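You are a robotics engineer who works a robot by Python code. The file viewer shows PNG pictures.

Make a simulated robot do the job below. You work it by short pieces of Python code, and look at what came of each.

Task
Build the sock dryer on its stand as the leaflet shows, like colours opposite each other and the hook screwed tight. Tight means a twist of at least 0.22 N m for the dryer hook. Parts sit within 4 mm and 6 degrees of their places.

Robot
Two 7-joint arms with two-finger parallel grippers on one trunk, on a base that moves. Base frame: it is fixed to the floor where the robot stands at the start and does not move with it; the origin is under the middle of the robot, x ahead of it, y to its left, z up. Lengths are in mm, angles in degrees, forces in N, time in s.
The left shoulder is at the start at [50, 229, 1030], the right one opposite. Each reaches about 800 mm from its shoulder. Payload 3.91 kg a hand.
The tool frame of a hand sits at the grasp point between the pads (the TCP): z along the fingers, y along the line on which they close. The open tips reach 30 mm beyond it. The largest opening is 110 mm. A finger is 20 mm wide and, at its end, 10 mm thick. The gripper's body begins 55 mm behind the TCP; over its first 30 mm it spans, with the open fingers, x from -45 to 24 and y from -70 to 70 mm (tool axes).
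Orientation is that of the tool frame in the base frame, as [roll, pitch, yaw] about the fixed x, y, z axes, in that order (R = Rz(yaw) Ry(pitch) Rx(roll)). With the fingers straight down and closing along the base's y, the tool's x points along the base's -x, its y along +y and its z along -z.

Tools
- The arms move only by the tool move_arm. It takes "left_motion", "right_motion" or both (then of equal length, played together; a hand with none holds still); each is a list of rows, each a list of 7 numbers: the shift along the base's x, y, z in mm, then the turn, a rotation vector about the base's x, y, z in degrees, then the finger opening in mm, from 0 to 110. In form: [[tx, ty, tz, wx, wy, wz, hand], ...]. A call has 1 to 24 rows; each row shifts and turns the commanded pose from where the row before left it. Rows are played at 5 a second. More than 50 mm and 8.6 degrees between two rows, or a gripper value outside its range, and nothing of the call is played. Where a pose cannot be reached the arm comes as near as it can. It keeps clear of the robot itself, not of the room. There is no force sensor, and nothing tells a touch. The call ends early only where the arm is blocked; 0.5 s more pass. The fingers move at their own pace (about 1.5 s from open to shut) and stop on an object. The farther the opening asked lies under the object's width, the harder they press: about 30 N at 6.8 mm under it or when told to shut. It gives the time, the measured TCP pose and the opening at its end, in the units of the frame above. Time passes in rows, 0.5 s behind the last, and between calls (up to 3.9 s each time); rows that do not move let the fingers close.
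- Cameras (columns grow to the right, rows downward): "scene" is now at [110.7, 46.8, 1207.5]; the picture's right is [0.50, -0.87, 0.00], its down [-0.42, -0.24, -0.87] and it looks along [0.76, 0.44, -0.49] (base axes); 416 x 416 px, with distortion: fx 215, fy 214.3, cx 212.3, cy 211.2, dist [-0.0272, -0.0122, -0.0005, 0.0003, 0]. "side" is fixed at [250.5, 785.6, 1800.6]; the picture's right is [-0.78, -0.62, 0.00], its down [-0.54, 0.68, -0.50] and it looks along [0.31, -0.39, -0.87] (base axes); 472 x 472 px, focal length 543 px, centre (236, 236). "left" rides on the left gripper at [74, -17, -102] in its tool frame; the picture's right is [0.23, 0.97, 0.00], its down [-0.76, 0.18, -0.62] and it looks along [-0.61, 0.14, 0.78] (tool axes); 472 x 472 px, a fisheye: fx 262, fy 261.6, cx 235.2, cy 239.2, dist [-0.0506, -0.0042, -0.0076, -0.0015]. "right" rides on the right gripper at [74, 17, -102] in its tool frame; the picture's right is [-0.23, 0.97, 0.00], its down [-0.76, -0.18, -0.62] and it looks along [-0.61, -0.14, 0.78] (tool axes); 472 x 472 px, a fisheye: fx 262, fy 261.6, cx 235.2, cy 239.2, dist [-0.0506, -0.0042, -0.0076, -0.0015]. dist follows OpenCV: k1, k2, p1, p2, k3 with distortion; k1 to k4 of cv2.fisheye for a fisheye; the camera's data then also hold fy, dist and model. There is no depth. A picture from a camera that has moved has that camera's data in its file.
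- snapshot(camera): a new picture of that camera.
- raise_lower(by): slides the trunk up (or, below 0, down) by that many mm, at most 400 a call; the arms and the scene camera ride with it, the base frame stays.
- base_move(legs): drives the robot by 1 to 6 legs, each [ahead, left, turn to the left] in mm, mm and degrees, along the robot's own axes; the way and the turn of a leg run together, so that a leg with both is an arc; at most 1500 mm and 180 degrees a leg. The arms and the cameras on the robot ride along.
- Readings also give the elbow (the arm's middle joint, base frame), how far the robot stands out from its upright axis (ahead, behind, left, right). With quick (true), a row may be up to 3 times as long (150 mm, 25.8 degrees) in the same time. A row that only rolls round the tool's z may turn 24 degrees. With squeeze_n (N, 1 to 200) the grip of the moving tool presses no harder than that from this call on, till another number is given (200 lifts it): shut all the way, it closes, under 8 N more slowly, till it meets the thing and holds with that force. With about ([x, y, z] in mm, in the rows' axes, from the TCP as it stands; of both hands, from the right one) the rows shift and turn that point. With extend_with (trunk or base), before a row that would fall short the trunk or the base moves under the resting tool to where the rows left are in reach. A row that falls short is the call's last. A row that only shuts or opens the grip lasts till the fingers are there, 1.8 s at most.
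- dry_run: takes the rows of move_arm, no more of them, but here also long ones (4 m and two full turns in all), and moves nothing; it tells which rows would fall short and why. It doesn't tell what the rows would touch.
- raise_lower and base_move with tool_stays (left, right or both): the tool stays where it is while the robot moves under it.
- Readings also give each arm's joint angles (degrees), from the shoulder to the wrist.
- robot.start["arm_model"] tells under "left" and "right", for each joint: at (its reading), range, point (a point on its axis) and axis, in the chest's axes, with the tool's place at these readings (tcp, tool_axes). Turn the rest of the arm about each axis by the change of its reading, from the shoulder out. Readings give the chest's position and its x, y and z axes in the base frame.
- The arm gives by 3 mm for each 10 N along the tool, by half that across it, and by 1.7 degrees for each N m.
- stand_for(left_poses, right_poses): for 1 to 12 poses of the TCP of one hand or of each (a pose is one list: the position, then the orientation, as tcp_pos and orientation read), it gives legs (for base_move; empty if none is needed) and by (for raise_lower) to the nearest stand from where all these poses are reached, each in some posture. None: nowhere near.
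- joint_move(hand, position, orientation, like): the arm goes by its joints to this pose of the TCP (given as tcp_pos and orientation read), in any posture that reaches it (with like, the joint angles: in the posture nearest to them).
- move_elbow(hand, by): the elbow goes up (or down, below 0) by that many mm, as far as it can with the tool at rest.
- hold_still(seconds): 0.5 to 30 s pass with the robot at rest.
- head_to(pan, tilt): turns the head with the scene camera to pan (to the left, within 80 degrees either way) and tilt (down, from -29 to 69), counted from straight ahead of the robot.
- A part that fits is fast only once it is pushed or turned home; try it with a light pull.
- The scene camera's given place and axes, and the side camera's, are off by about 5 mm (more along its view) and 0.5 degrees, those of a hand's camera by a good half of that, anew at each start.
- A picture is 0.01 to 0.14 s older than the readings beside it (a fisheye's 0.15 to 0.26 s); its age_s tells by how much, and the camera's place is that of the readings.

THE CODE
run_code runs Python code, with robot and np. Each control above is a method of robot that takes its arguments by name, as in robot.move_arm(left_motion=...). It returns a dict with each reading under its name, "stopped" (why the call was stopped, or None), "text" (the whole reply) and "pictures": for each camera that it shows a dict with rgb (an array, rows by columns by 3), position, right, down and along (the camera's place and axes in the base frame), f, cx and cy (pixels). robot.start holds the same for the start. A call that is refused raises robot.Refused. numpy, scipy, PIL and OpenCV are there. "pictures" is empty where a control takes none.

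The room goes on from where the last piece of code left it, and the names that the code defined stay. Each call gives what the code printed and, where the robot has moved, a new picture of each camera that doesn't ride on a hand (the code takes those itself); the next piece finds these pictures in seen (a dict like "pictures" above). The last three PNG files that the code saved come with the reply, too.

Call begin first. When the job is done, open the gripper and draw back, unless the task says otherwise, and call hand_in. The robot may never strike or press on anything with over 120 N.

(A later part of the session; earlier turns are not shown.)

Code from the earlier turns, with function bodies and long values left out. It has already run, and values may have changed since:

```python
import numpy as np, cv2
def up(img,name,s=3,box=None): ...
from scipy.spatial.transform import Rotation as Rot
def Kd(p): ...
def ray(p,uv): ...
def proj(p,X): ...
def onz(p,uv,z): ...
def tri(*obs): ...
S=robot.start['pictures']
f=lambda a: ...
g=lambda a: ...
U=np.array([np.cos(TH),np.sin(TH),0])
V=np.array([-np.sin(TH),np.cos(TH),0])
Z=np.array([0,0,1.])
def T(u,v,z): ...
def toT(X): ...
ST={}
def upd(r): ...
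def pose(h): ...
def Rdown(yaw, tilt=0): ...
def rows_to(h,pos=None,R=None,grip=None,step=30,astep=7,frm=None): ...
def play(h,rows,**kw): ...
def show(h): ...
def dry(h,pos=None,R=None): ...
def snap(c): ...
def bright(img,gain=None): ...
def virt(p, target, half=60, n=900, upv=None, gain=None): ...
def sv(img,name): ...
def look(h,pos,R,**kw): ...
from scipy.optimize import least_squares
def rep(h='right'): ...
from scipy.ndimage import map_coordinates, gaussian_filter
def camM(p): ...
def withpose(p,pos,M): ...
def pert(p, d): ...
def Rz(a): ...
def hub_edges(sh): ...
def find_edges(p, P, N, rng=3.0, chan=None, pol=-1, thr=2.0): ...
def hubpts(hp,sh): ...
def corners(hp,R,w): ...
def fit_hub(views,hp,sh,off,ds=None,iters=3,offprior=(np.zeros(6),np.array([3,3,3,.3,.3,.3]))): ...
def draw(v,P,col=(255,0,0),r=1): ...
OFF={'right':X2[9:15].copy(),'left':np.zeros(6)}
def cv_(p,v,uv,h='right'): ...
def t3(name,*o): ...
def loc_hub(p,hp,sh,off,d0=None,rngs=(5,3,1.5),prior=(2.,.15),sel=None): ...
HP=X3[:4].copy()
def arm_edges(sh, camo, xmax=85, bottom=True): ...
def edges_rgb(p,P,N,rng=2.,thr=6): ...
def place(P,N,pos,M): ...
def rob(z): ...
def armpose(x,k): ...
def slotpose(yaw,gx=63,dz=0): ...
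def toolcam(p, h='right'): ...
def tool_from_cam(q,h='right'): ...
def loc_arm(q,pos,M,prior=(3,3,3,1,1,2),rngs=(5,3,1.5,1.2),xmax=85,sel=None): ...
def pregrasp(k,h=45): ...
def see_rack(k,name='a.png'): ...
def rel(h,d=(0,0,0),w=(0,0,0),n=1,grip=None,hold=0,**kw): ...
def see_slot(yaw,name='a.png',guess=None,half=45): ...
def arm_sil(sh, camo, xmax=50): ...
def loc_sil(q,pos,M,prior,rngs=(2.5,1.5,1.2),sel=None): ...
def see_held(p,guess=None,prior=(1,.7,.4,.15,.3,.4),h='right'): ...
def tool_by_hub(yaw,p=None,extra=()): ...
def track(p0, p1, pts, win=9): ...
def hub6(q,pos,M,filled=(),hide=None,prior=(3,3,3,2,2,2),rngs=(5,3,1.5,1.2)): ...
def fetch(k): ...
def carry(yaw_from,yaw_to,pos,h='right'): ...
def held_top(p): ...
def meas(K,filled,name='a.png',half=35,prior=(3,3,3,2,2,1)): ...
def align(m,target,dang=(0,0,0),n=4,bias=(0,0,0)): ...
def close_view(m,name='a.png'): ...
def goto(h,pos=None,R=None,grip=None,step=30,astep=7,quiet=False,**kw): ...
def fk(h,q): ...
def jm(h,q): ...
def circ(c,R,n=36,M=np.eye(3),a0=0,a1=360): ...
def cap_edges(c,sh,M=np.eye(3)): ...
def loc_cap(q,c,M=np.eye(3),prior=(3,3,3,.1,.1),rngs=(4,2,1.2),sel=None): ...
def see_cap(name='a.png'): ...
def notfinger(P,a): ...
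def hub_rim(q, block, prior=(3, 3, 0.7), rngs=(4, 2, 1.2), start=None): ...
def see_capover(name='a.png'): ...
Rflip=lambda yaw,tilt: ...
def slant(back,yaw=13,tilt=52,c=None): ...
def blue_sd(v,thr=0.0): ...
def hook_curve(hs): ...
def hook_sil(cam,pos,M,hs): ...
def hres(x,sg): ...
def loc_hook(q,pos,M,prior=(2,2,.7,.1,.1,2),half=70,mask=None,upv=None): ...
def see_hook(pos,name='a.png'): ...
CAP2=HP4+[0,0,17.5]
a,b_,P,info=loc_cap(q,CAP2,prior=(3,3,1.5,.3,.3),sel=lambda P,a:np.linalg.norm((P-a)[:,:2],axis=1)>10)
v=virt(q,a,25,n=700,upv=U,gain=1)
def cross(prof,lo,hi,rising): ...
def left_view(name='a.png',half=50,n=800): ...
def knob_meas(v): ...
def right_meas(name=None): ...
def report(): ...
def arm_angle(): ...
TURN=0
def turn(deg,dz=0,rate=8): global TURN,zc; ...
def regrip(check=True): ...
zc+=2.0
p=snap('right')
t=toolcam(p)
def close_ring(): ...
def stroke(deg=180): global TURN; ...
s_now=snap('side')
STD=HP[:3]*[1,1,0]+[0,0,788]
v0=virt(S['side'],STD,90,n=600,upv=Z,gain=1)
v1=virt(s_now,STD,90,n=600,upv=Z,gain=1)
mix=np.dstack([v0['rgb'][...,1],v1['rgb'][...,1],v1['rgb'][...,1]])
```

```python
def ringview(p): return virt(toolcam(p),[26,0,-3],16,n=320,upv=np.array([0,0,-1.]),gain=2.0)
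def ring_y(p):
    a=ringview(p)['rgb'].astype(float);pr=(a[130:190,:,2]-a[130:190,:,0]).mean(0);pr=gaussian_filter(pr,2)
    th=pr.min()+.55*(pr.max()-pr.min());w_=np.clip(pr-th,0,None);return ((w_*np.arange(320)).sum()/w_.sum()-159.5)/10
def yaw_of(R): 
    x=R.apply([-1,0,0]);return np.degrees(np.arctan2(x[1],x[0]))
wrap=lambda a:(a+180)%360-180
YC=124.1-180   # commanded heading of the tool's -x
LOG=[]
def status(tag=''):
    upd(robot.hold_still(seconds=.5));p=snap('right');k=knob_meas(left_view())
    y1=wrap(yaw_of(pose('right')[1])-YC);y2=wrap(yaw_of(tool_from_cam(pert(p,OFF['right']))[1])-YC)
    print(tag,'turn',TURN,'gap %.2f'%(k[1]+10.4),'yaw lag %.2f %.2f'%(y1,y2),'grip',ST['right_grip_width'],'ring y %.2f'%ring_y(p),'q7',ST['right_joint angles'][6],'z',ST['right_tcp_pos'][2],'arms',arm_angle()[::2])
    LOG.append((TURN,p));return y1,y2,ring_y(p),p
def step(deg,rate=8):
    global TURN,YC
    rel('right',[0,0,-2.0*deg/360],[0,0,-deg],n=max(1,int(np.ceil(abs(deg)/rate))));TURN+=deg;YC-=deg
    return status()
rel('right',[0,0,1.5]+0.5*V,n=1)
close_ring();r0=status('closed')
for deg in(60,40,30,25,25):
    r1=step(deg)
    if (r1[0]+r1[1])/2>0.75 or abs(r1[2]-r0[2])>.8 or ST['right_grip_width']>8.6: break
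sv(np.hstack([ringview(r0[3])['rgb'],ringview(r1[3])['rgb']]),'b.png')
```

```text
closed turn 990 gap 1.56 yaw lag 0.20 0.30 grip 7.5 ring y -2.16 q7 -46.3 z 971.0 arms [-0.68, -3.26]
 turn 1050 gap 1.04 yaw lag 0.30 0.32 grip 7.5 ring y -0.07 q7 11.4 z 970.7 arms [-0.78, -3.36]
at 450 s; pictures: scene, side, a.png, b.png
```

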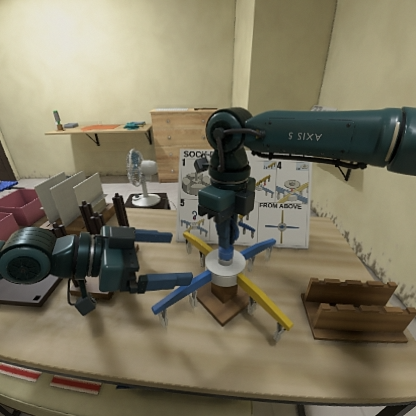

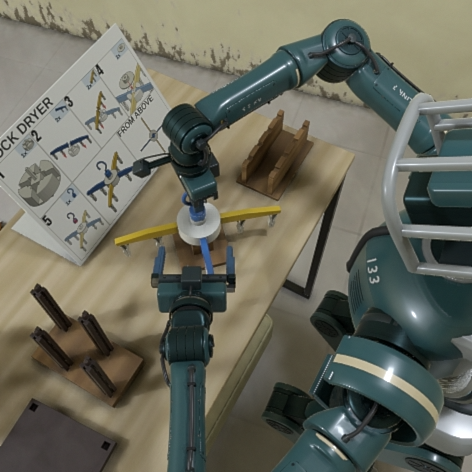

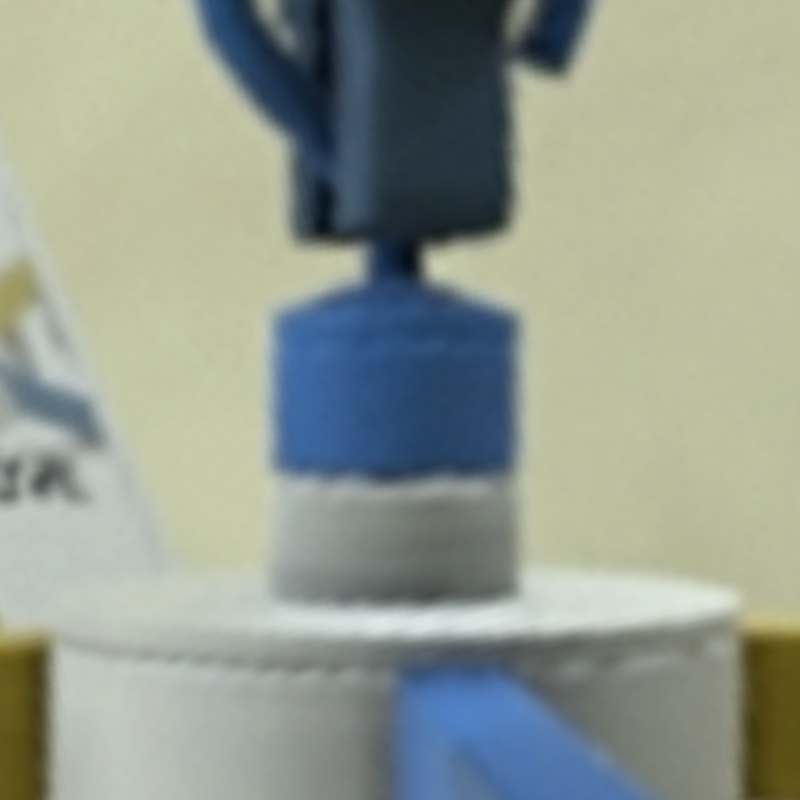

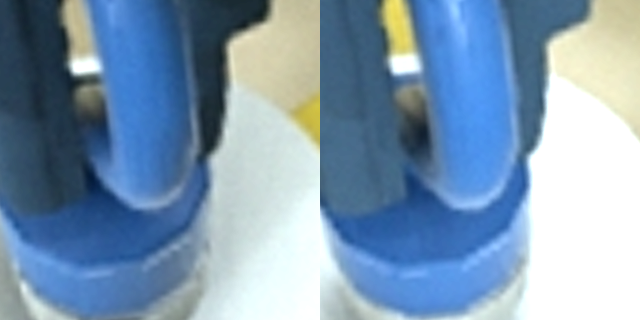

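```python
r0=r1
for deg in(20,)*6:
    r1=step(deg)
    if (r1[0]+r1[1])/2>0.7 or ST['right_grip_width']>8.5 or arm_angle()[0]<-2.5: break
sv(np.hstack([ringview(r0[3])['rgb'],ringview(r1[3])['rgb']]),'b.png')
```

```text
turn 1070 gap 0.94 yaw lag 0.20 0.11 grip 7.5 ring y 0.30 q7 30.8 z 970.5 arms [-0.8, -3.46]
 turn 1090 gap 0.79 yaw lag 0.50 0.39 grip 7.5 ring y 0.83 q7 49.8 z 970.9 arms [-0.83, -3.59]
 turn 1110 gap 0.73 yaw lag 0.20 0.12 grip 7.5 ring y 1.48 q7 68.5 z 970.8 arms [-0.78, -3.52]
 turn 1130 gap 0.67 yaw lag 0.20 0.32 grip 7.5 ring y 1.77 q7 87.2 z 970.7 arms [-0.75, -3.41]
 turn 1150 gap 1.13 yaw lag 0.30 0.37 grip 7.5 ring y 1.46 q7 105.7 z 971.4 arms [-0.75, -3.38]
 turn 1170 gap 1.47 yaw lag 0.30 0.15 grip 7.5 ring y 0.28 q7 124.5 z 971.4 arms [-1.01, -3.44]
at 459 s; pictures: scene, side, a.png, b.png
```

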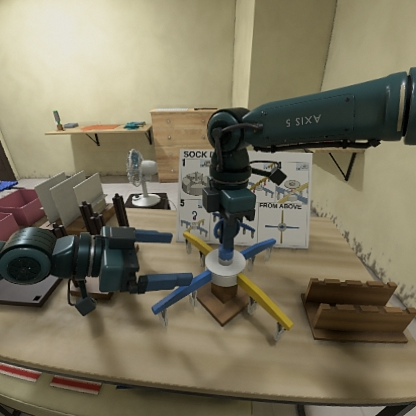

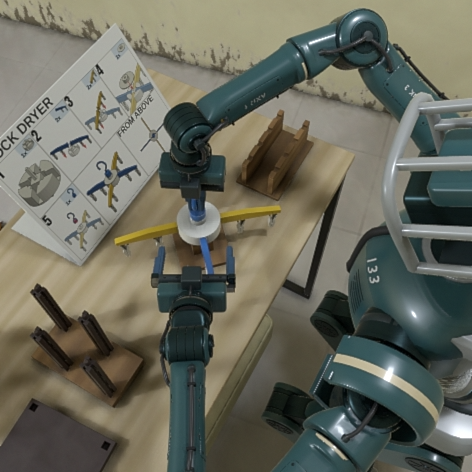

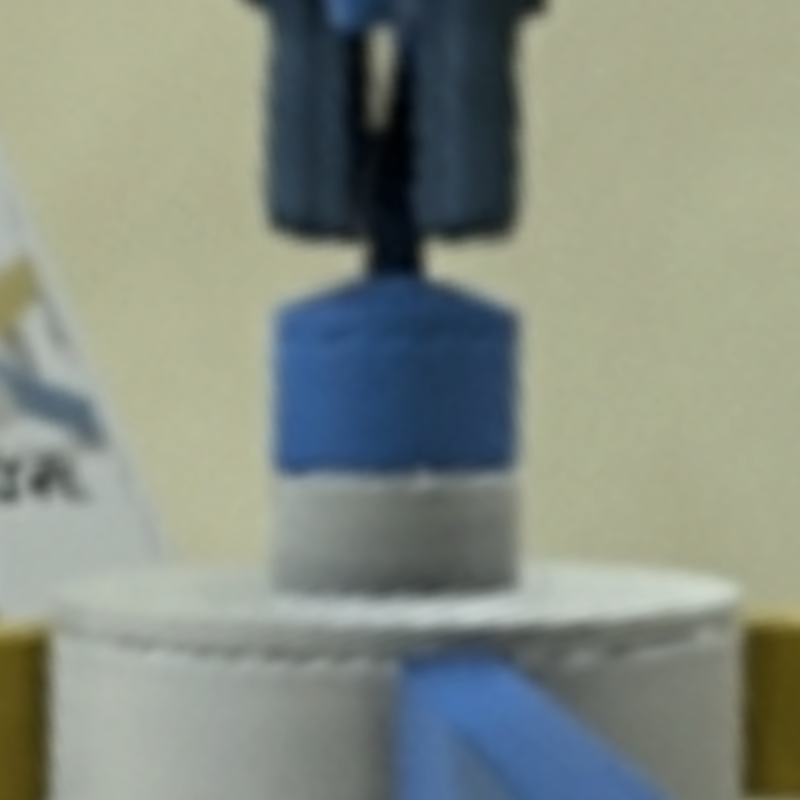

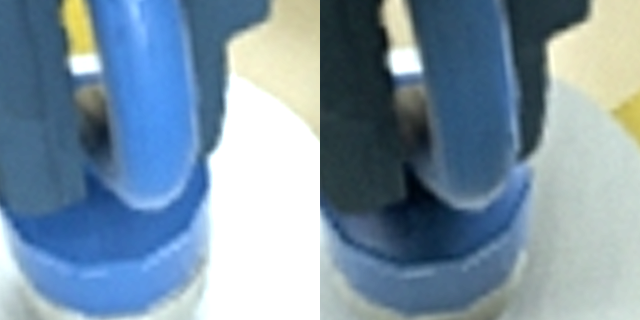

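```python
rel('right',[0,0,-1.5],n=2);status('lowered')
regrip();YC+=180;status('open')
close_ring();rel('right',[0,0,-1.8],n=2);r0=status('closed')
for deg in(15,)*8:
    r1=step(deg)
    if (r1[0]+r1[1])/2>0.65 or ST['right_grip_width']>8.5 or arm_angle()[0]<-2.5: break
sv(np.hstack([ringview(r0[3])['rgb'],ringview(r1[3])['rgb']]),'b.png')
```

```text
lowered turn 1170 gap 0.34 yaw lag 0.30 0.12 grip 7.5 ring y 0.32 q7 124.5 z 970.5 arms [-0.76, -3.39]
open turn 1170 gap 0.36 yaw lag 0.30 0.17 grip 15.8 ring y -2.27 q7 -46.1 z 969.6 arms [-0.73, -3.3]
closed turn 1170 gap 0.35 yaw lag 0.20 0.16 grip 7.5 ring y -2.07 q7 -46.2 z 969.6 arms [-0.74, -3.2]
 turn 1185 gap 0.15 yaw lag 0.40 0.39 grip 7.5 ring y -1.65 q7 -31.7 z 969.5 arms [-0.74, -3.2]
 turn 1200 gap 0.00 yaw lag 0.10 0.24 grip 7.5 ring y -1.26 q7 -17.2 z 969.4 arms [-0.81, -3.23]
 turn 1215 gap 0.03 yaw lag 0.10 0.22 grip 7.5 ring y -1.31 q7 -2.6 z 969.4 arms [-0.84, -3.37]
 turn 1230 gap -0.03 yaw lag 0.30 0.29 grip 7.5 ring y -0.68 q7 11.8 z 969.3 arms [-0.9, -3.44]
 turn 1245 gap -0.02 yaw lag 0.50 0.30 grip 7.5 ring y -0.45 q7 26.2 z 969.2 arms [-0.93, -3.37]
 turn 1260 gap -0.12 yaw lag 0.30 0.33 grip 7.5 ring y 0.06 q7 40.6 z 969.1 arms [-0.89, -3.37]
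 turn 1275 gap -0.31 yaw lag 0.10 0.18 grip 7.5 ring y 0.78 q7 54.7 z 968.7 arms [-0.88, -3.51]
 turn 1290 gap -0.29 yaw lag 0.20 0.17 grip 7.5 ring y 1.40 q7 68.9 z 968.7 arms [-0.9, -3.45]
at 479 s; pictures: scene, side, a.png, b.png
```

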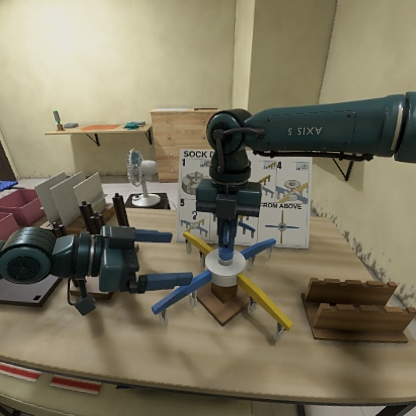

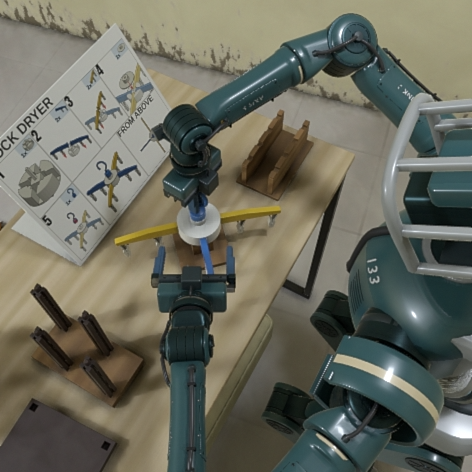

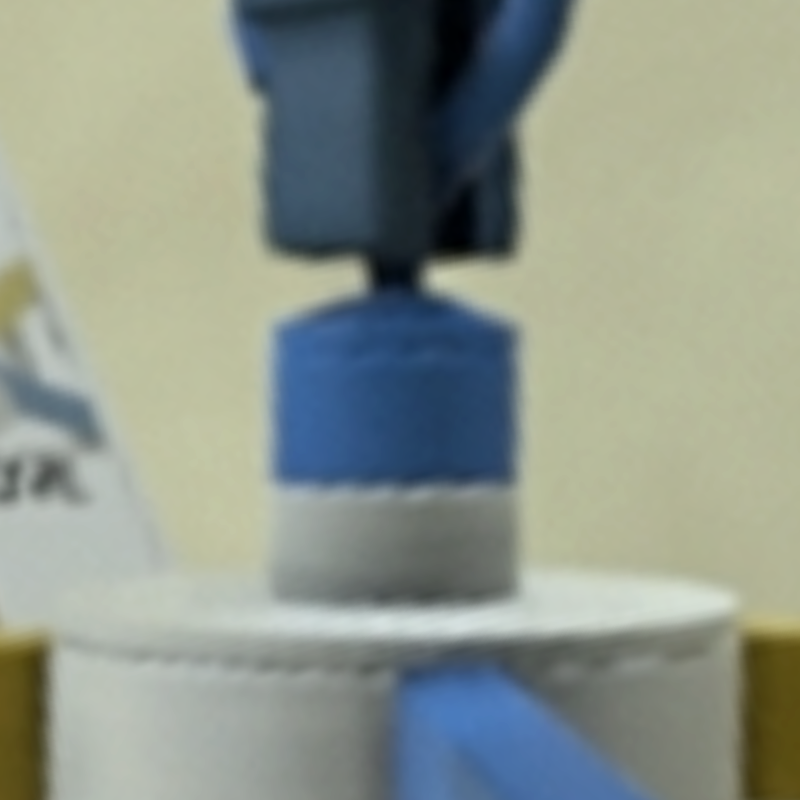

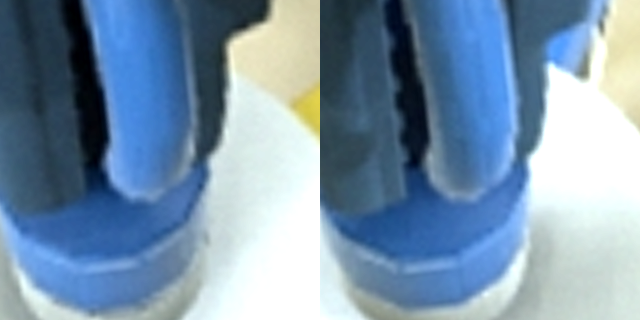

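```python
for deg in(10,)*6:
    r1=step(deg,5)
    if (r1[0]+r1[1])/2>0.58 or ST['right_grip_width']>8.0 or arm_angle()[0]<-2.0: break
sv(np.hstack([ringview(r0[3])['rgb'],ringview(r1[3])['rgb']]),'b.png')
```

```text
turn 1300 gap -0.31 yaw lag 0.00 0.04 grip 7.5 ring y 1.66 q7 78.7 z 968.7 arms [-0.93, -3.53]
 turn 1310 gap -0.36 yaw lag 0.10 0.17 grip 7.5 ring y 1.64 q7 88.1 z 968.6 arms [-0.85, -3.37]
 turn 1320 gap -0.38 yaw lag 0.30 0.37 grip 7.5 ring y 1.64 q7 97.2 z 968.5 arms [-0.98, -3.43]
 turn 1330 gap -0.57 yaw lag 0.30 0.23 grip 7.5 ring y 1.27 q7 106.6 z 968.4 arms [-1.01, -3.41]
 turn 1340 gap -0.60 yaw lag 0.10 -0.01 grip 7.5 ring y 1.06 q7 115.8 z 968.4 arms [-0.98, -3.25]
 turn 1350 gap -0.72 yaw lag 0.20 0.21 grip 7.5 ring y 0.46 q7 124.9 z 968.4 arms [-1.0, -3.37]
at 486 s; pictures: scene, side, a.png, b.png
```

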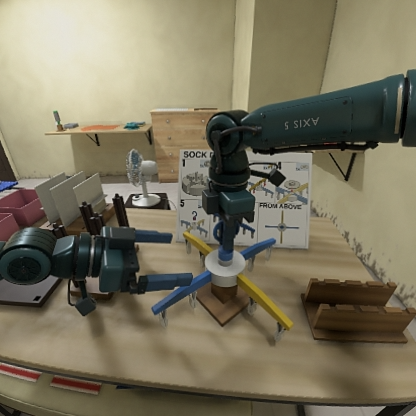

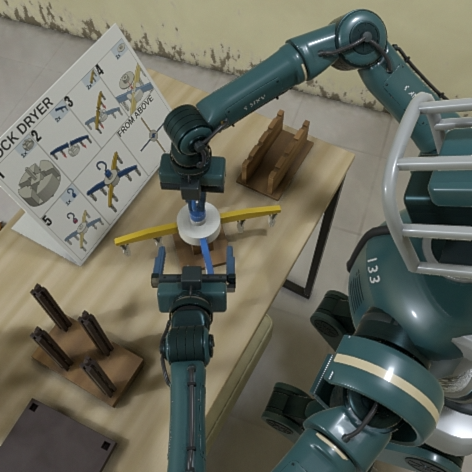

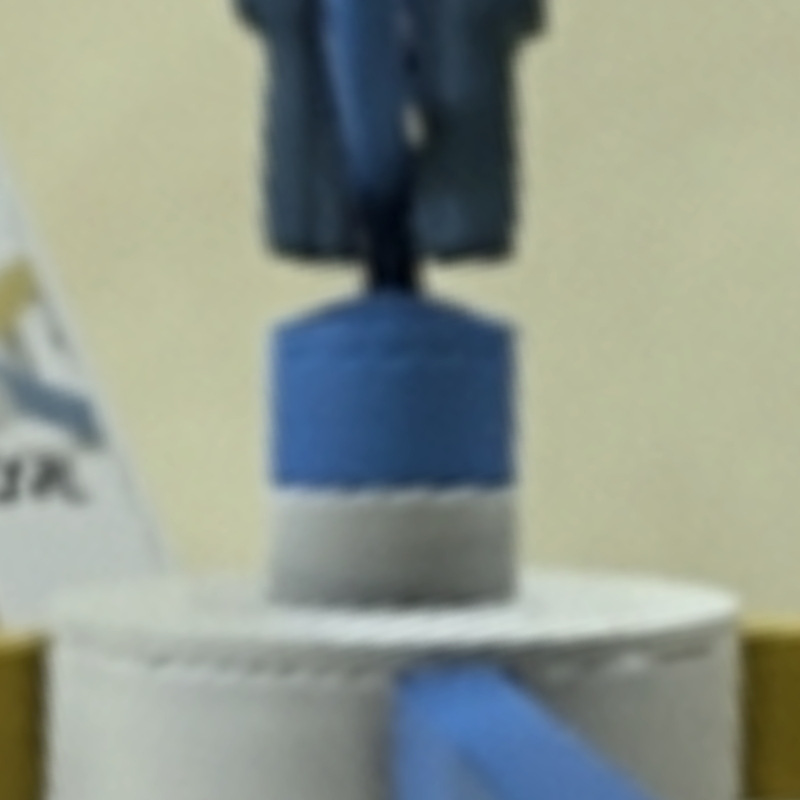

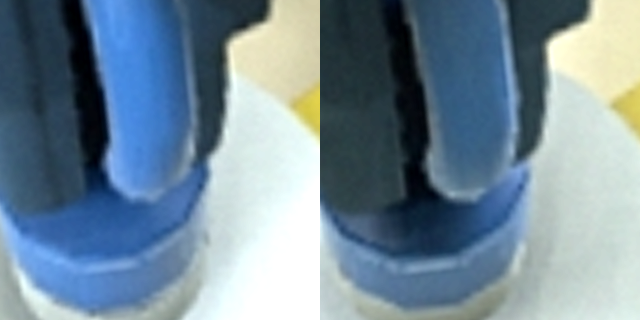

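```python
rel('right',[0,0,1.5],n=1)
regrip();YC+=180;status('open')
close_ring();rel('right',[0,0,-1.5],n=2);r0=status('closed')
for deg in(10,)*16:
    r1=step(deg,5)
    if (r1[0]+r1[1])/2>0.58 or ST['right_grip_width']>8.0 or arm_angle()[0]<-2.0: break
sv(np.hstack([ringview(r0[3])['rgb'],ringview(r1[3])['rgb']]),'b.png')
```

```text
open turn 1350 gap -0.52 yaw lag 0.40 0.22 grip 16.0 ring y -2.58 q7 -46.2 z 968.2 arms [-0.91, -3.23]
closed turn 1350 gap -0.73 yaw lag 0.40 0.24 grip 7.7 ring y -2.45 q7 -46.4 z 968.2 arms [-0.89, -2.95]
 turn 1360 gap -0.76 yaw lag 0.20 0.22 grip 7.7 ring y -2.01 q7 -36.4 z 968.1 arms [-1.01, -3.07]
 turn 1370 gap -0.80 yaw lag 0.40 0.36 grip 7.7 ring y -1.66 q7 -26.9 z 968.1 arms [-1.07, -3.24]
 turn 1380 gap -0.80 yaw lag 0.30 0.39 grip 7.7 ring y -1.28 q7 -17.1 z 968.0 arms [-1.18, -3.22]
 turn 1390 gap -0.96 yaw lag 0.10 0.06 grip 7.7 ring y -0.96 q7 -7.2 z 968.0 arms [-1.26, -3.29]
 turn 1400 gap -0.92 yaw lag 0.10 0.22 grip 7.7 ring y -0.50 q7 2.3 z 967.9 arms [-1.38, -3.56]
 turn 1410 gap -1.03 yaw lag 0.30 0.21 grip 7.7 ring y -0.20 q7 11.8 z 967.9 arms [-1.45, -3.35]
 turn 1420 gap -1.04 yaw lag 0.20 0.19 grip 7.7 ring y -0.09 q7 21.7 z 967.8 arms [-1.6, -3.48]
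 turn 1430 gap -0.89 yaw lag 0.30 0.16 grip 7.7 ring y 0.16 q7 31.5 z 967.9 arms [-1.7, -3.38]
 turn 1440 gap -0.89 yaw lag 0.20 0.13 grip 7.7 ring y 0.44 q7 41.2 z 967.9 arms [-1.8, -3.55]
 turn 1450 gap -1.18 yaw lag 0.40 0.48 grip 7.7 ring y 0.91 q7 49.6 z 967.8 arms [-1.87, -3.52]
 turn 1460 gap -0.91 yaw lag 0.50 0.45 grip 7.8 ring y 1.50 q7 59.3 z 967.8 arms [-2.05, -3.68]
at 509 s; pictures: scene, side, a.png, b.png
```

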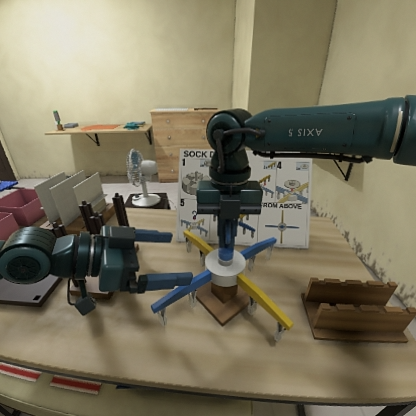

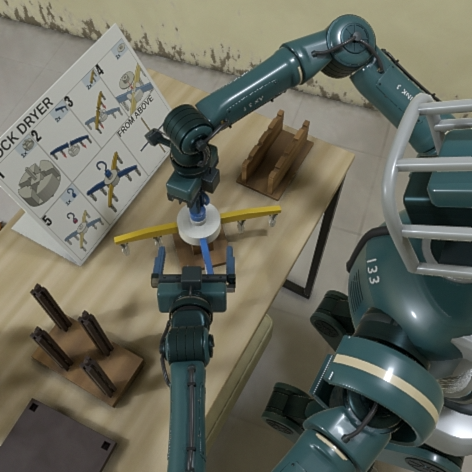

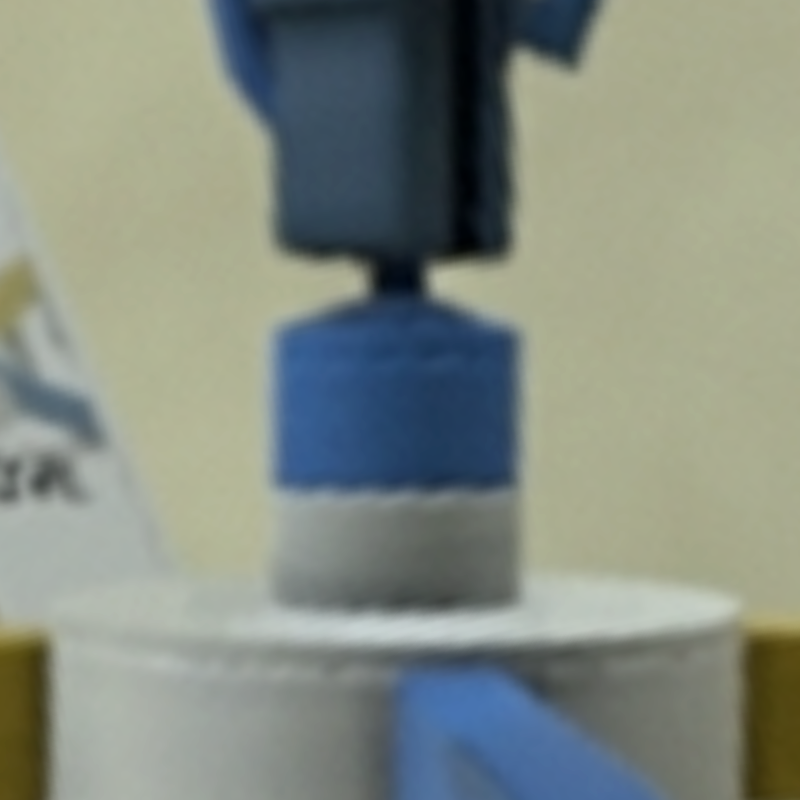

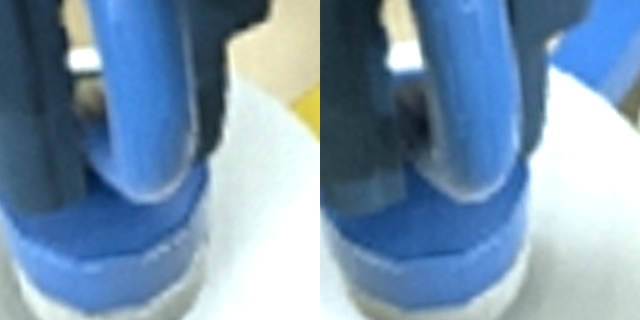

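```python
for deg in(5,)*8:
    r1=step(deg,2.5)
    if (r1[0]+r1[1])/2>0.8 or ST['right_grip_width']>8.6 or arm_angle()[2]<-6.0: break
sv(np.hstack([ringview(r0[3])['rgb'],ringview(r1[3])['rgb']]),'b.png')
```

```text
turn 1465 gap -0.99 yaw lag 0.70 0.83 grip 7.8 ring y 1.62 q7 63.8 z 967.8 arms [-2.08, -3.59]
 turn 1470 gap -1.09 yaw lag 0.90 0.85 grip 7.8 ring y 1.76 q7 68.4 z 968.4 arms [-2.04, -3.75]
at 511 s; pictures: scene, side, a.png, b.png
```

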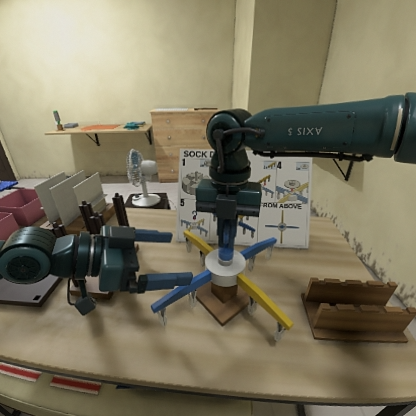

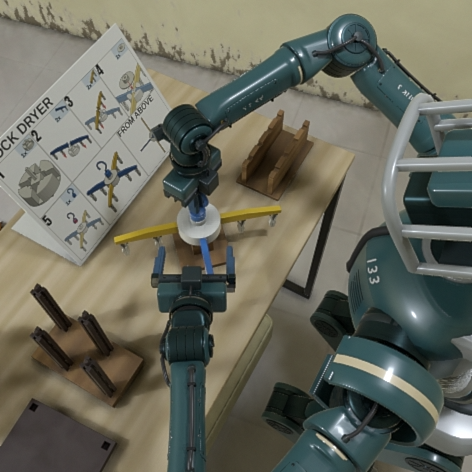

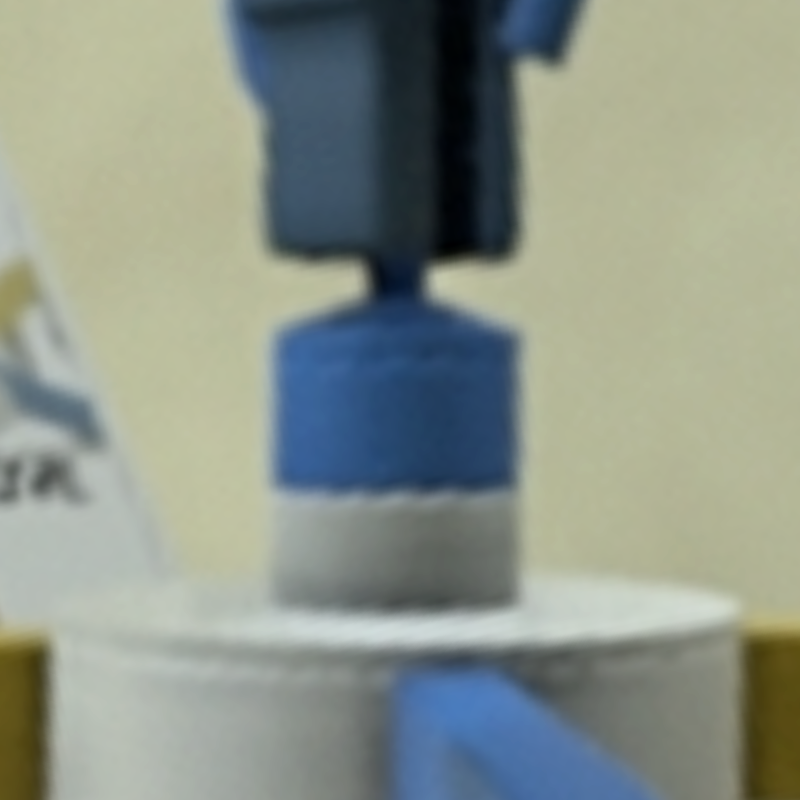

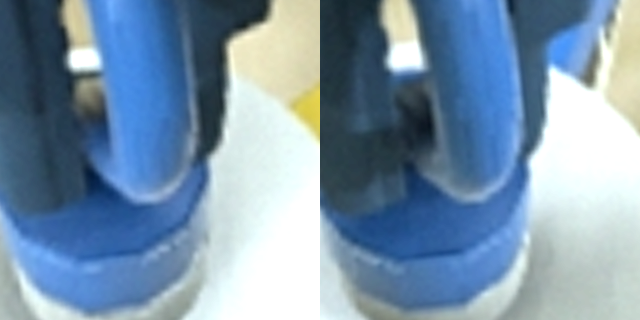

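```python
def cam_delta(pa,pb,z=778.5):
    # yaw and shift of the camera between two pictures, from the table plane
    qa=pert(pa,OFF['right']);qb=withpose(pb,qa['position'],camM(qa))
    n=500;s_=1.2;c0=HP[:3]*[1,1,0]+[0,0,z]
    xs,ys=np.meshgrid((np.arange(n)-n/2)*s_,(np.arange(n)-n/2)*s_);X=c0+np.stack([xs,ys,0*xs],-1)
    uv=proj(qa,X.reshape(-1,3)).reshape(n,n,2).astype(np.float32)
    A=cv2.remap(cv2.cvtColor(pa['rgb'],cv2.COLOR_RGB2GRAY),uv[...,0],uv[...,1],cv2.INTER_CUBIC).astype(np.float32)
    B=cv2.remap(cv2.cvtColor(pb['rgb'],cv2.COLOR_RGB2GRAY),uv[...,0],uv[...,1],cv2.INTER_CUBIC).astype(np.float32)
    tp,tR=tool_from_cam(qa);Q=tR.inv().apply(X.reshape(-1,3)-tp).reshape(n,n,3)
    m=(uv[...,1]>8)&(uv[...,1]<225)&(np.hypot(uv[...,0]-236,uv[...,1]-236)<250)&(uv[...,0]>5)&(uv[...,0]<466)
    m&=~((np.abs(uv[...,0]-236)<75)&(uv[...,1]>95))
    m&=np.linalg.norm((X-HP[:3])[...,:2],axis=-1)>1
    W=np.eye(2,3,dtype=np.float32)
    cc,W=cv2.findTransformECC(A,B,W,cv2.MOTION_EUCLIDEAN,(3,200,1e-7),m.astype(np.uint8),5)
    return -np.degrees(np.arctan2(W[1,0],W[0,0])),cc,A*m
ra=status('loaded');pa=ra[3]
rel('right',grip=16,hold=2);rb=status('released');pb=rb[3]
d,cc,A=cam_delta(pa,pb);print('spring-back by picture',d,cc)
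sv(np.clip(A*1.5,0,255).astype(np.uint8),'b.png')
```

```text
loaded turn 1470 gap -1.07 yaw lag 0.80 0.75 grip 7.8 ring y 1.75 q7 68.4 z 968.4 arms [-2.01, -3.71]
released turn 1470 gap -1.10 yaw lag 0.30 0.26 grip 15.7 ring y 3.22 q7 69.1 z 966.2 arms [-1.37, -3.22]
spring-back by picture -0.8874375 0.9943069876042644
at 513 s; pictures: scene, side, a.png, b.png
```

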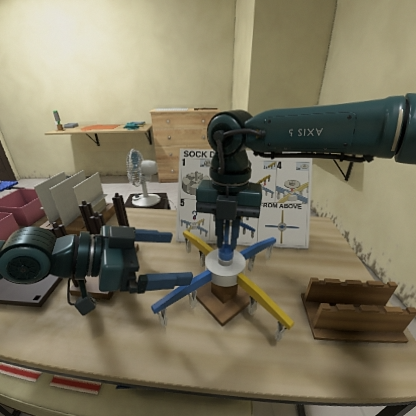

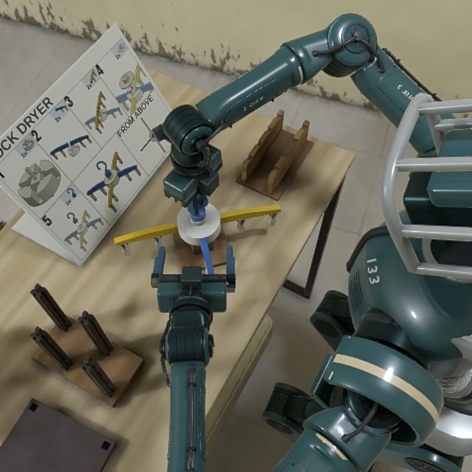

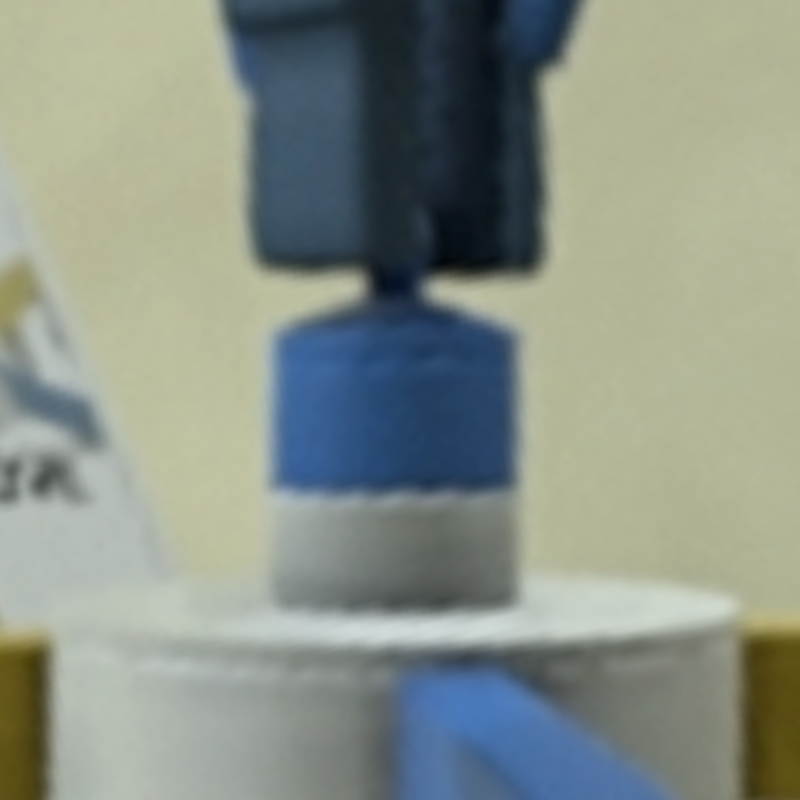

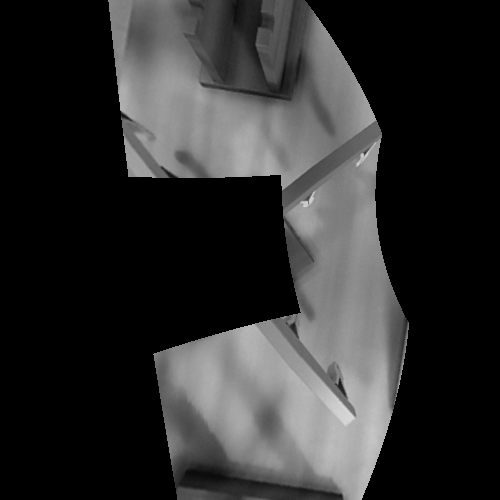

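```python
def cam_delta(pa,pb):
    qa=pert(pa,OFF['right']);qb=withpose(pb,qa['position'],camM(qa))
    ga=gaussian_filter(cv2.cvtColor(pa['rgb'],cv2.COLOR_RGB2GRAY).astype(float),.8);gb=gaussian_filter(cv2.cvtColor(pb['rgb'],cv2.COLOR_RGB2GRAY).astype(float),.8)
    ys,xs=np.mgrid[6:215:1,8:464:1];uv=np.stack([xs.ravel(),ys.ravel()],1).astype(float)
    a=pa['rgb'].astype(int);col=((a[...,2]-a[...,0])>-3)|(((a[...,0]+a[...,1])/2-a[...,2])>0.45*a[...,0])
    col=cv2.dilate(col.astype(np.uint8),np.ones((15,15),np.uint8))>0
    m=(np.hypot(uv[:,0]-236,uv[:,1]-236)<250)&~col[ys.ravel(),xs.ravel()]
    gy,gx=np.gradient(ga);m&=np.hypot(gx,gy)[ys.ravel(),xs.ravel()]>1.2
    uv=uv[m];r_=ray(qa,uv);keep=r_[:,2]<-.3;uv=uv[keep];X=onz(qa,uv,785.)
    Ia=map_coordinates(ga,[uv[:,1],uv[:,0]],order=1);M=camM(qa)
    def res(x):
        q=withpose(qa,qa['position']+x[:3],Rot.from_rotvec(x[3:6],degrees=True).as_matrix()@M);u=proj(q,X)
        return np.r_[rob((map_coordinates(gb,[u[:,1],u[:,0]],order=1)*x[6]-Ia)/2),x[3:5]/.1]
    s=least_squares(res,np.r_[np.zeros(6),1.],diff_step=None);return s.x.round(2),len(uv)
print(cam_delta(pa,pb))
```

```text
(array([-0.04, -2.31, -1.84,  0.1 ,  0.09, -0.66,  0.96]), 19663)
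at 513 s; pictures: none, as the robot has not moved
```

```python
rel('right',[0,1.1,1.5],n=2);status('open')
close_ring();status('closed')
ra=step(3,1);pa=ra[3]
rel('right',grip=16,hold=2);rb=status('released');pb=rb[3]
print(cam_delta(pa,pb))
```

```text
open turn 1470 gap -1.09 yaw lag 0.30 0.24 grip 15.7 ring y 1.43 q7 69.1 z 969.7 arms [-1.37, -3.48]
closed turn 1470 gap -1.12 yaw lag 0.40 0.52 grip 7.9 ring y 2.04 q7 68.8 z 969.0 arms [-1.74, -3.52]
 turn 1473 gap -1.09 yaw lag 0.90 1.01 grip 7.9 ring y 2.27 q7 71.0 z 969.0 arms [-1.74, -3.72]
released turn 1473 gap -1.07 yaw lag 0.20 0.09 grip 15.8 ring y 1.63 q7 72.0 z 969.4 arms [-1.08, -3.37]
(array([-0.91, -0.87,  0.25,  0.08, -0.22, -0.94,  0.88]), 18229)
at 518 s; pictures: scene, side, a.png
```

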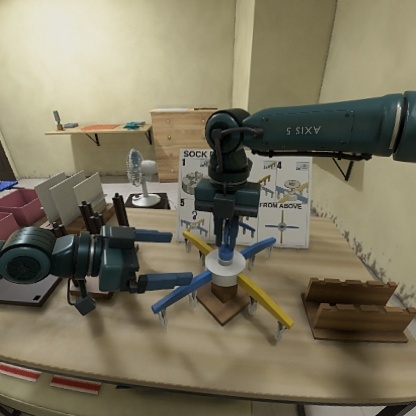

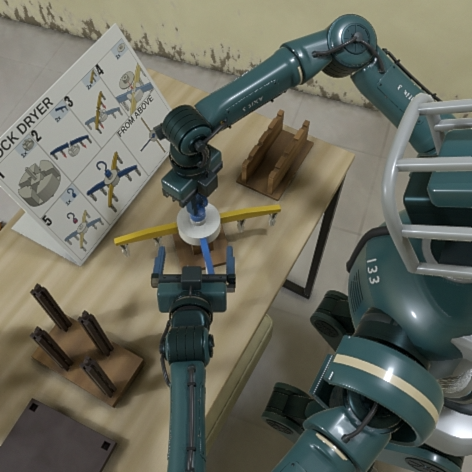

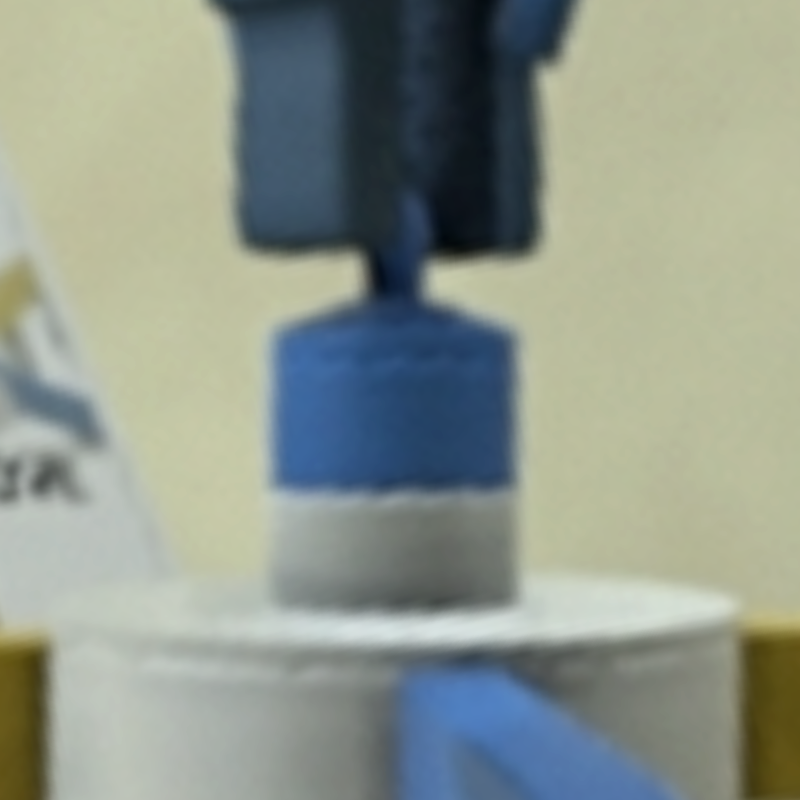

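```python
rel('right',grip=80,hold=1);rel('right',[0,0,40],n=5);rel('right',[0,0,50],n=3)
sv(left_view(name=None,half=170,n=1000)['rgb'],'a.png')
goto('left',T(110,530,1010),Rdown(-50.7,60),quiet=True)
goto('left',T(60,600,1070),Rdown(-10,15),quiet=True)
goto('left',T(20,680,1100),Rdown(9.3),quiet=True)
carry(YC,YC+178,T(230,385,1075));
PF=look('right',T(245,385,1090),Rdown(9.3,-15),grip=110);q=pert(PF,OFF['right'])
a,b_,P,info=loc_cap(q,CAP2,prior=(3,3,3,.5,.5),sel=lambda P,a:np.linalg.norm((P-a)[:,:2],axis=1)>30);print(toT(a),toT(CAP2),info)
v=virt(q,a,200,n=1000,upv=U);sv(v['rgb'],'b.png')
```

```text
right tcp [ 720.7  381.5 1088.8] T [ 240.9  383.6 1088.8] ori [-179.9, -12.2, -172.4] grip 110.4 q [122.6, -14.8, -133.3, 20.6, -25.4, 114.7, -145.8] elbowT [  30.4  248.6 1182.5] t 533.1
clock: 533.1
left_tcp_pos: [454.2, 638.4, 1099.8]
left_orientation: [-179.7, -0.2, -170.5]
left_grip_width: 109.6
left_joint angles: [146.4, 66.5, -102.6, 114.9, 129.0, -115.1, 55.1]
left_elbow: [257.7, 818.8, 1151.7]
right_tcp_pos: [720.7, 381.5, 1088.8]
right_orientation: [-179.9, -12.2, -172.4]
right_grip_width: 110.4
right_joint angles: [122.6, -14.8, -133.3, 20.6, -25.4, 114.7, -145.8]
right_elbow: [534.8, 214.2, 1182.5]
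right joints allow a turn about the tool's z of: [320.0, -20.0]
trunk travel left (down, up): [-255.0, 248.0]
robot x, y, heading: [209.6, 296.6, 9.3]
stands out: [613.0, 295.0, 571.0, 295.0]
chest position: [208.9, 297.5, 1034.9]
chest axes: [[0.9868, 0.1618, 0.0001], [-0.1618, 0.9868, 0.0002], [0.0, -0.0002, 1.0]]
head pan, tilt: [5.0, 30.0]
Traceback (most recent call last):
  File "code99", line 8, in <module>
    PF=look('right',T(245,385,1090),Rdown(9.3,-15),grip=110);q=pert(PF,OFF['right'])
  File "code8", line 4, in look
    goto(h,pos,R,**kw);upd(robot.hold_still(seconds=0.5));p=snap(h);p['tcp']=pose(h);return p
    ~~~~^^^^^^^^^^^^^^
  File "code51", line 7, in goto
    if e>8 or ea>3: print(r['text']);raise RuntimeError('fell short %.1f mm %.1f deg'%(e,ea))
                                     ^^^^^^^^^^^^^^^^^^^^^^^^^^^^^^^^^^^^^^^^^^^^^^^^^^^^^^^^
RuntimeError: fell short 4.5 mm 3.3 deg
at 533 s; pictures: scene, side, a.png
```

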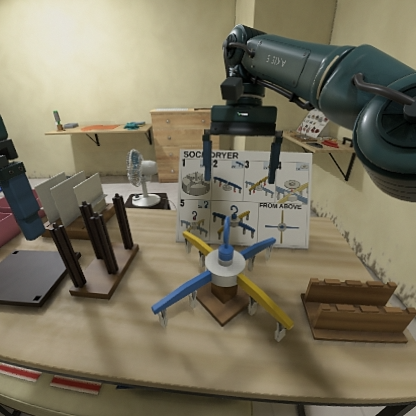

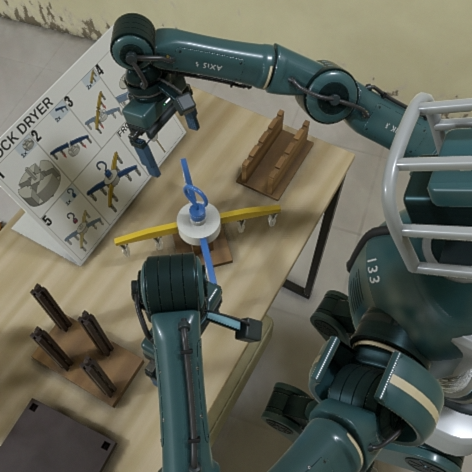

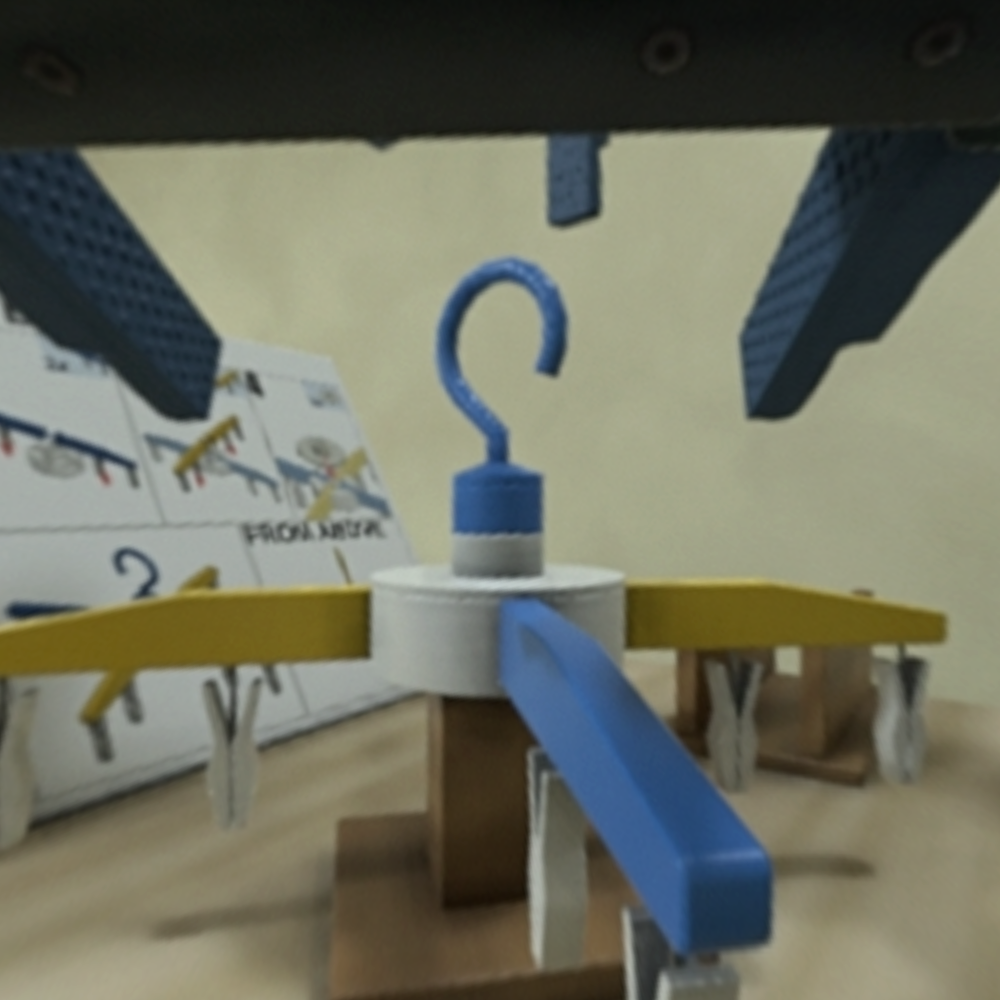

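```python
upd(robot.hold_still(seconds=.5));PF=snap('right');q=pert(PF,OFF['right'])
a,b_,P,info=loc_cap(q,CAP2,prior=(3,3,3,.5,.5),sel=lambda P,a:np.linalg.norm((P-a)[:,:2],axis=1)>30);print('cap',toT(a),'nominal',toT(CAP2),info)
img=PF['rgb'].astype(float)
for K_ in range(4):
    ch=img[...,2]-img[...,0] if K_%2==0 else (img[...,0]+img[...,1])/2-img[...,2];M=Rz(HP[3]+90*K_);out=[]
    for r_ in(55,95):
        ys=np.arange(-22,22.1,.2);uv=proj(q,np.array([[r_,y,-9-13.7*0] for y in ys])@M.T+a-[0,0,17.5]);pr=map_coordinates(ch,[uv[:,1],uv[:,0]],order=3)
        w_=pr>(pr.max()+pr.min())/2;out.append(ys[w_].mean())
    print('arm',K_,np.round(out,1),'deg',round(np.degrees((out[1]-out[0])/40),1))
sv(virt(q,a,190,n=900,upv=U)['rgb'],'a.png')
play('right',rows_to('right',T(180,300,1100),Rdown(9.3)));goto('right',T(60,130,1100),Rdown(9.3))
goto('left',T(-10,800,1110),Rdown(9.3,5))
upd(robot.hold_still(seconds=3));sN=snap('side')
sv(np.hstack([cv2.resize(S['side']['rgb'],None,fx=1.8,fy=1.8,interpolation=cv2.INTER_CUBIC),cv2.resize(sN['rgb'],None,fx=1.8,fy=1.8,interpolation=cv2.INTER_CUBIC)]),'b.png')
up(snap('scene')['rgb'],'c.png',2.5)
```

```text
cap [187.5 401.5 909.7] nominal [188.7 402.3 907.8] ([-1.11, -0.98, 1.9, -0.02, 0.0], 60, 0.09)
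arm 0 [-1.8 -3.1] deg -1.9
arm 1 [-2.6 -3.9] deg -1.9
arm 2 [-1.9 -3.2] deg -1.9
arm 3 [-1.  -2.3] deg -1.9
right tcp [ 581.5  105.5 1101.6] T [  58.9  133.7 1101.6] ori [-179.7, -0.1, -170.3] grip 110.4 q [154.7, 53.2, -119.1, 109.5, -48.2, 102.8, -129.1] elbowT [-131.3  -82.1 1213.1] t 536.9
left tcp [ 436.   682.  1104.2] T [   8.5  726.2 1104.2] ori [-179.8, 2.1, -170.7] grip 109.6 q [168.5, 71.4, -125.3, 114.5, 126.8, -115.4, 44.5] elbowT [-192.5  901.  1145.8] t 537.9
clock: 537.9
left_tcp_pos: [436.0, 682.0, 1104.2]
left_orientation: [-179.8, 2.1, -170.7]
left_grip_width: 109.6
left_joint angles: [168.5, 71.4, -125.3, 114.5, 126.8, -115.4, 44.5]
left_elbow: [209.4, 822.0, 1145.8]
left hand out of reach, approached as far as the arm can: row 3 (row 3: joint 1, 6 at its end (1 is at the shoulder); short by 26.0 mm and 1.0 degrees)
right_tcp_pos: [581.6, 105.1, 1101.4]
right_orientation: [-179.7, -0.2, -170.4]
right_grip_width: 110.4
right_joint angles: [154.6, 53.1, -119.1, 109.5, -48.2, 102.8, -129.1]
right_elbow: [427.7, -139.5, 1213.3]
left joints allow a turn about the tool's z of: [210.0, -120.0]
trunk travel left (down, up): [-255.0, 248.0]
robot x, y, heading: [209.6, 296.6, 9.3]
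stands out: [386.0, 295.0, 586.0, 538.0]
chest position: [210.7, 296.6, 1035.4]
chest axes: [[0.9868, 0.1618, -0.0001], [-0.1618, 0.9868, 0.0001], [0.0001, -0.0001, 1.0]]
head pan, tilt: [5.0, 30.0]
Traceback (most recent call last):
  File "code100", line 13, in <module>
    goto('left',T(-10,800,1110),Rdown(9.3,5))
    ~~~~^^^^^^^^^^^^^^^^^^^^^^^^^^^^^^^^^^^^^
  File "code51", line 7, in goto
    if e>8 or ea>3: print(r['text']);raise RuntimeError('fell short %.1f mm %.1f deg'%(e,ea))
                                     ^^^^^^^^^^^^^^^^^^^^^^^^^^^^^^^^^^^^^^^^^^^^^^^^^^^^^^^^
RuntimeError: fell short 76.3 mm 2.9 deg
at 538 s; pictures: scene, side, a.png
```

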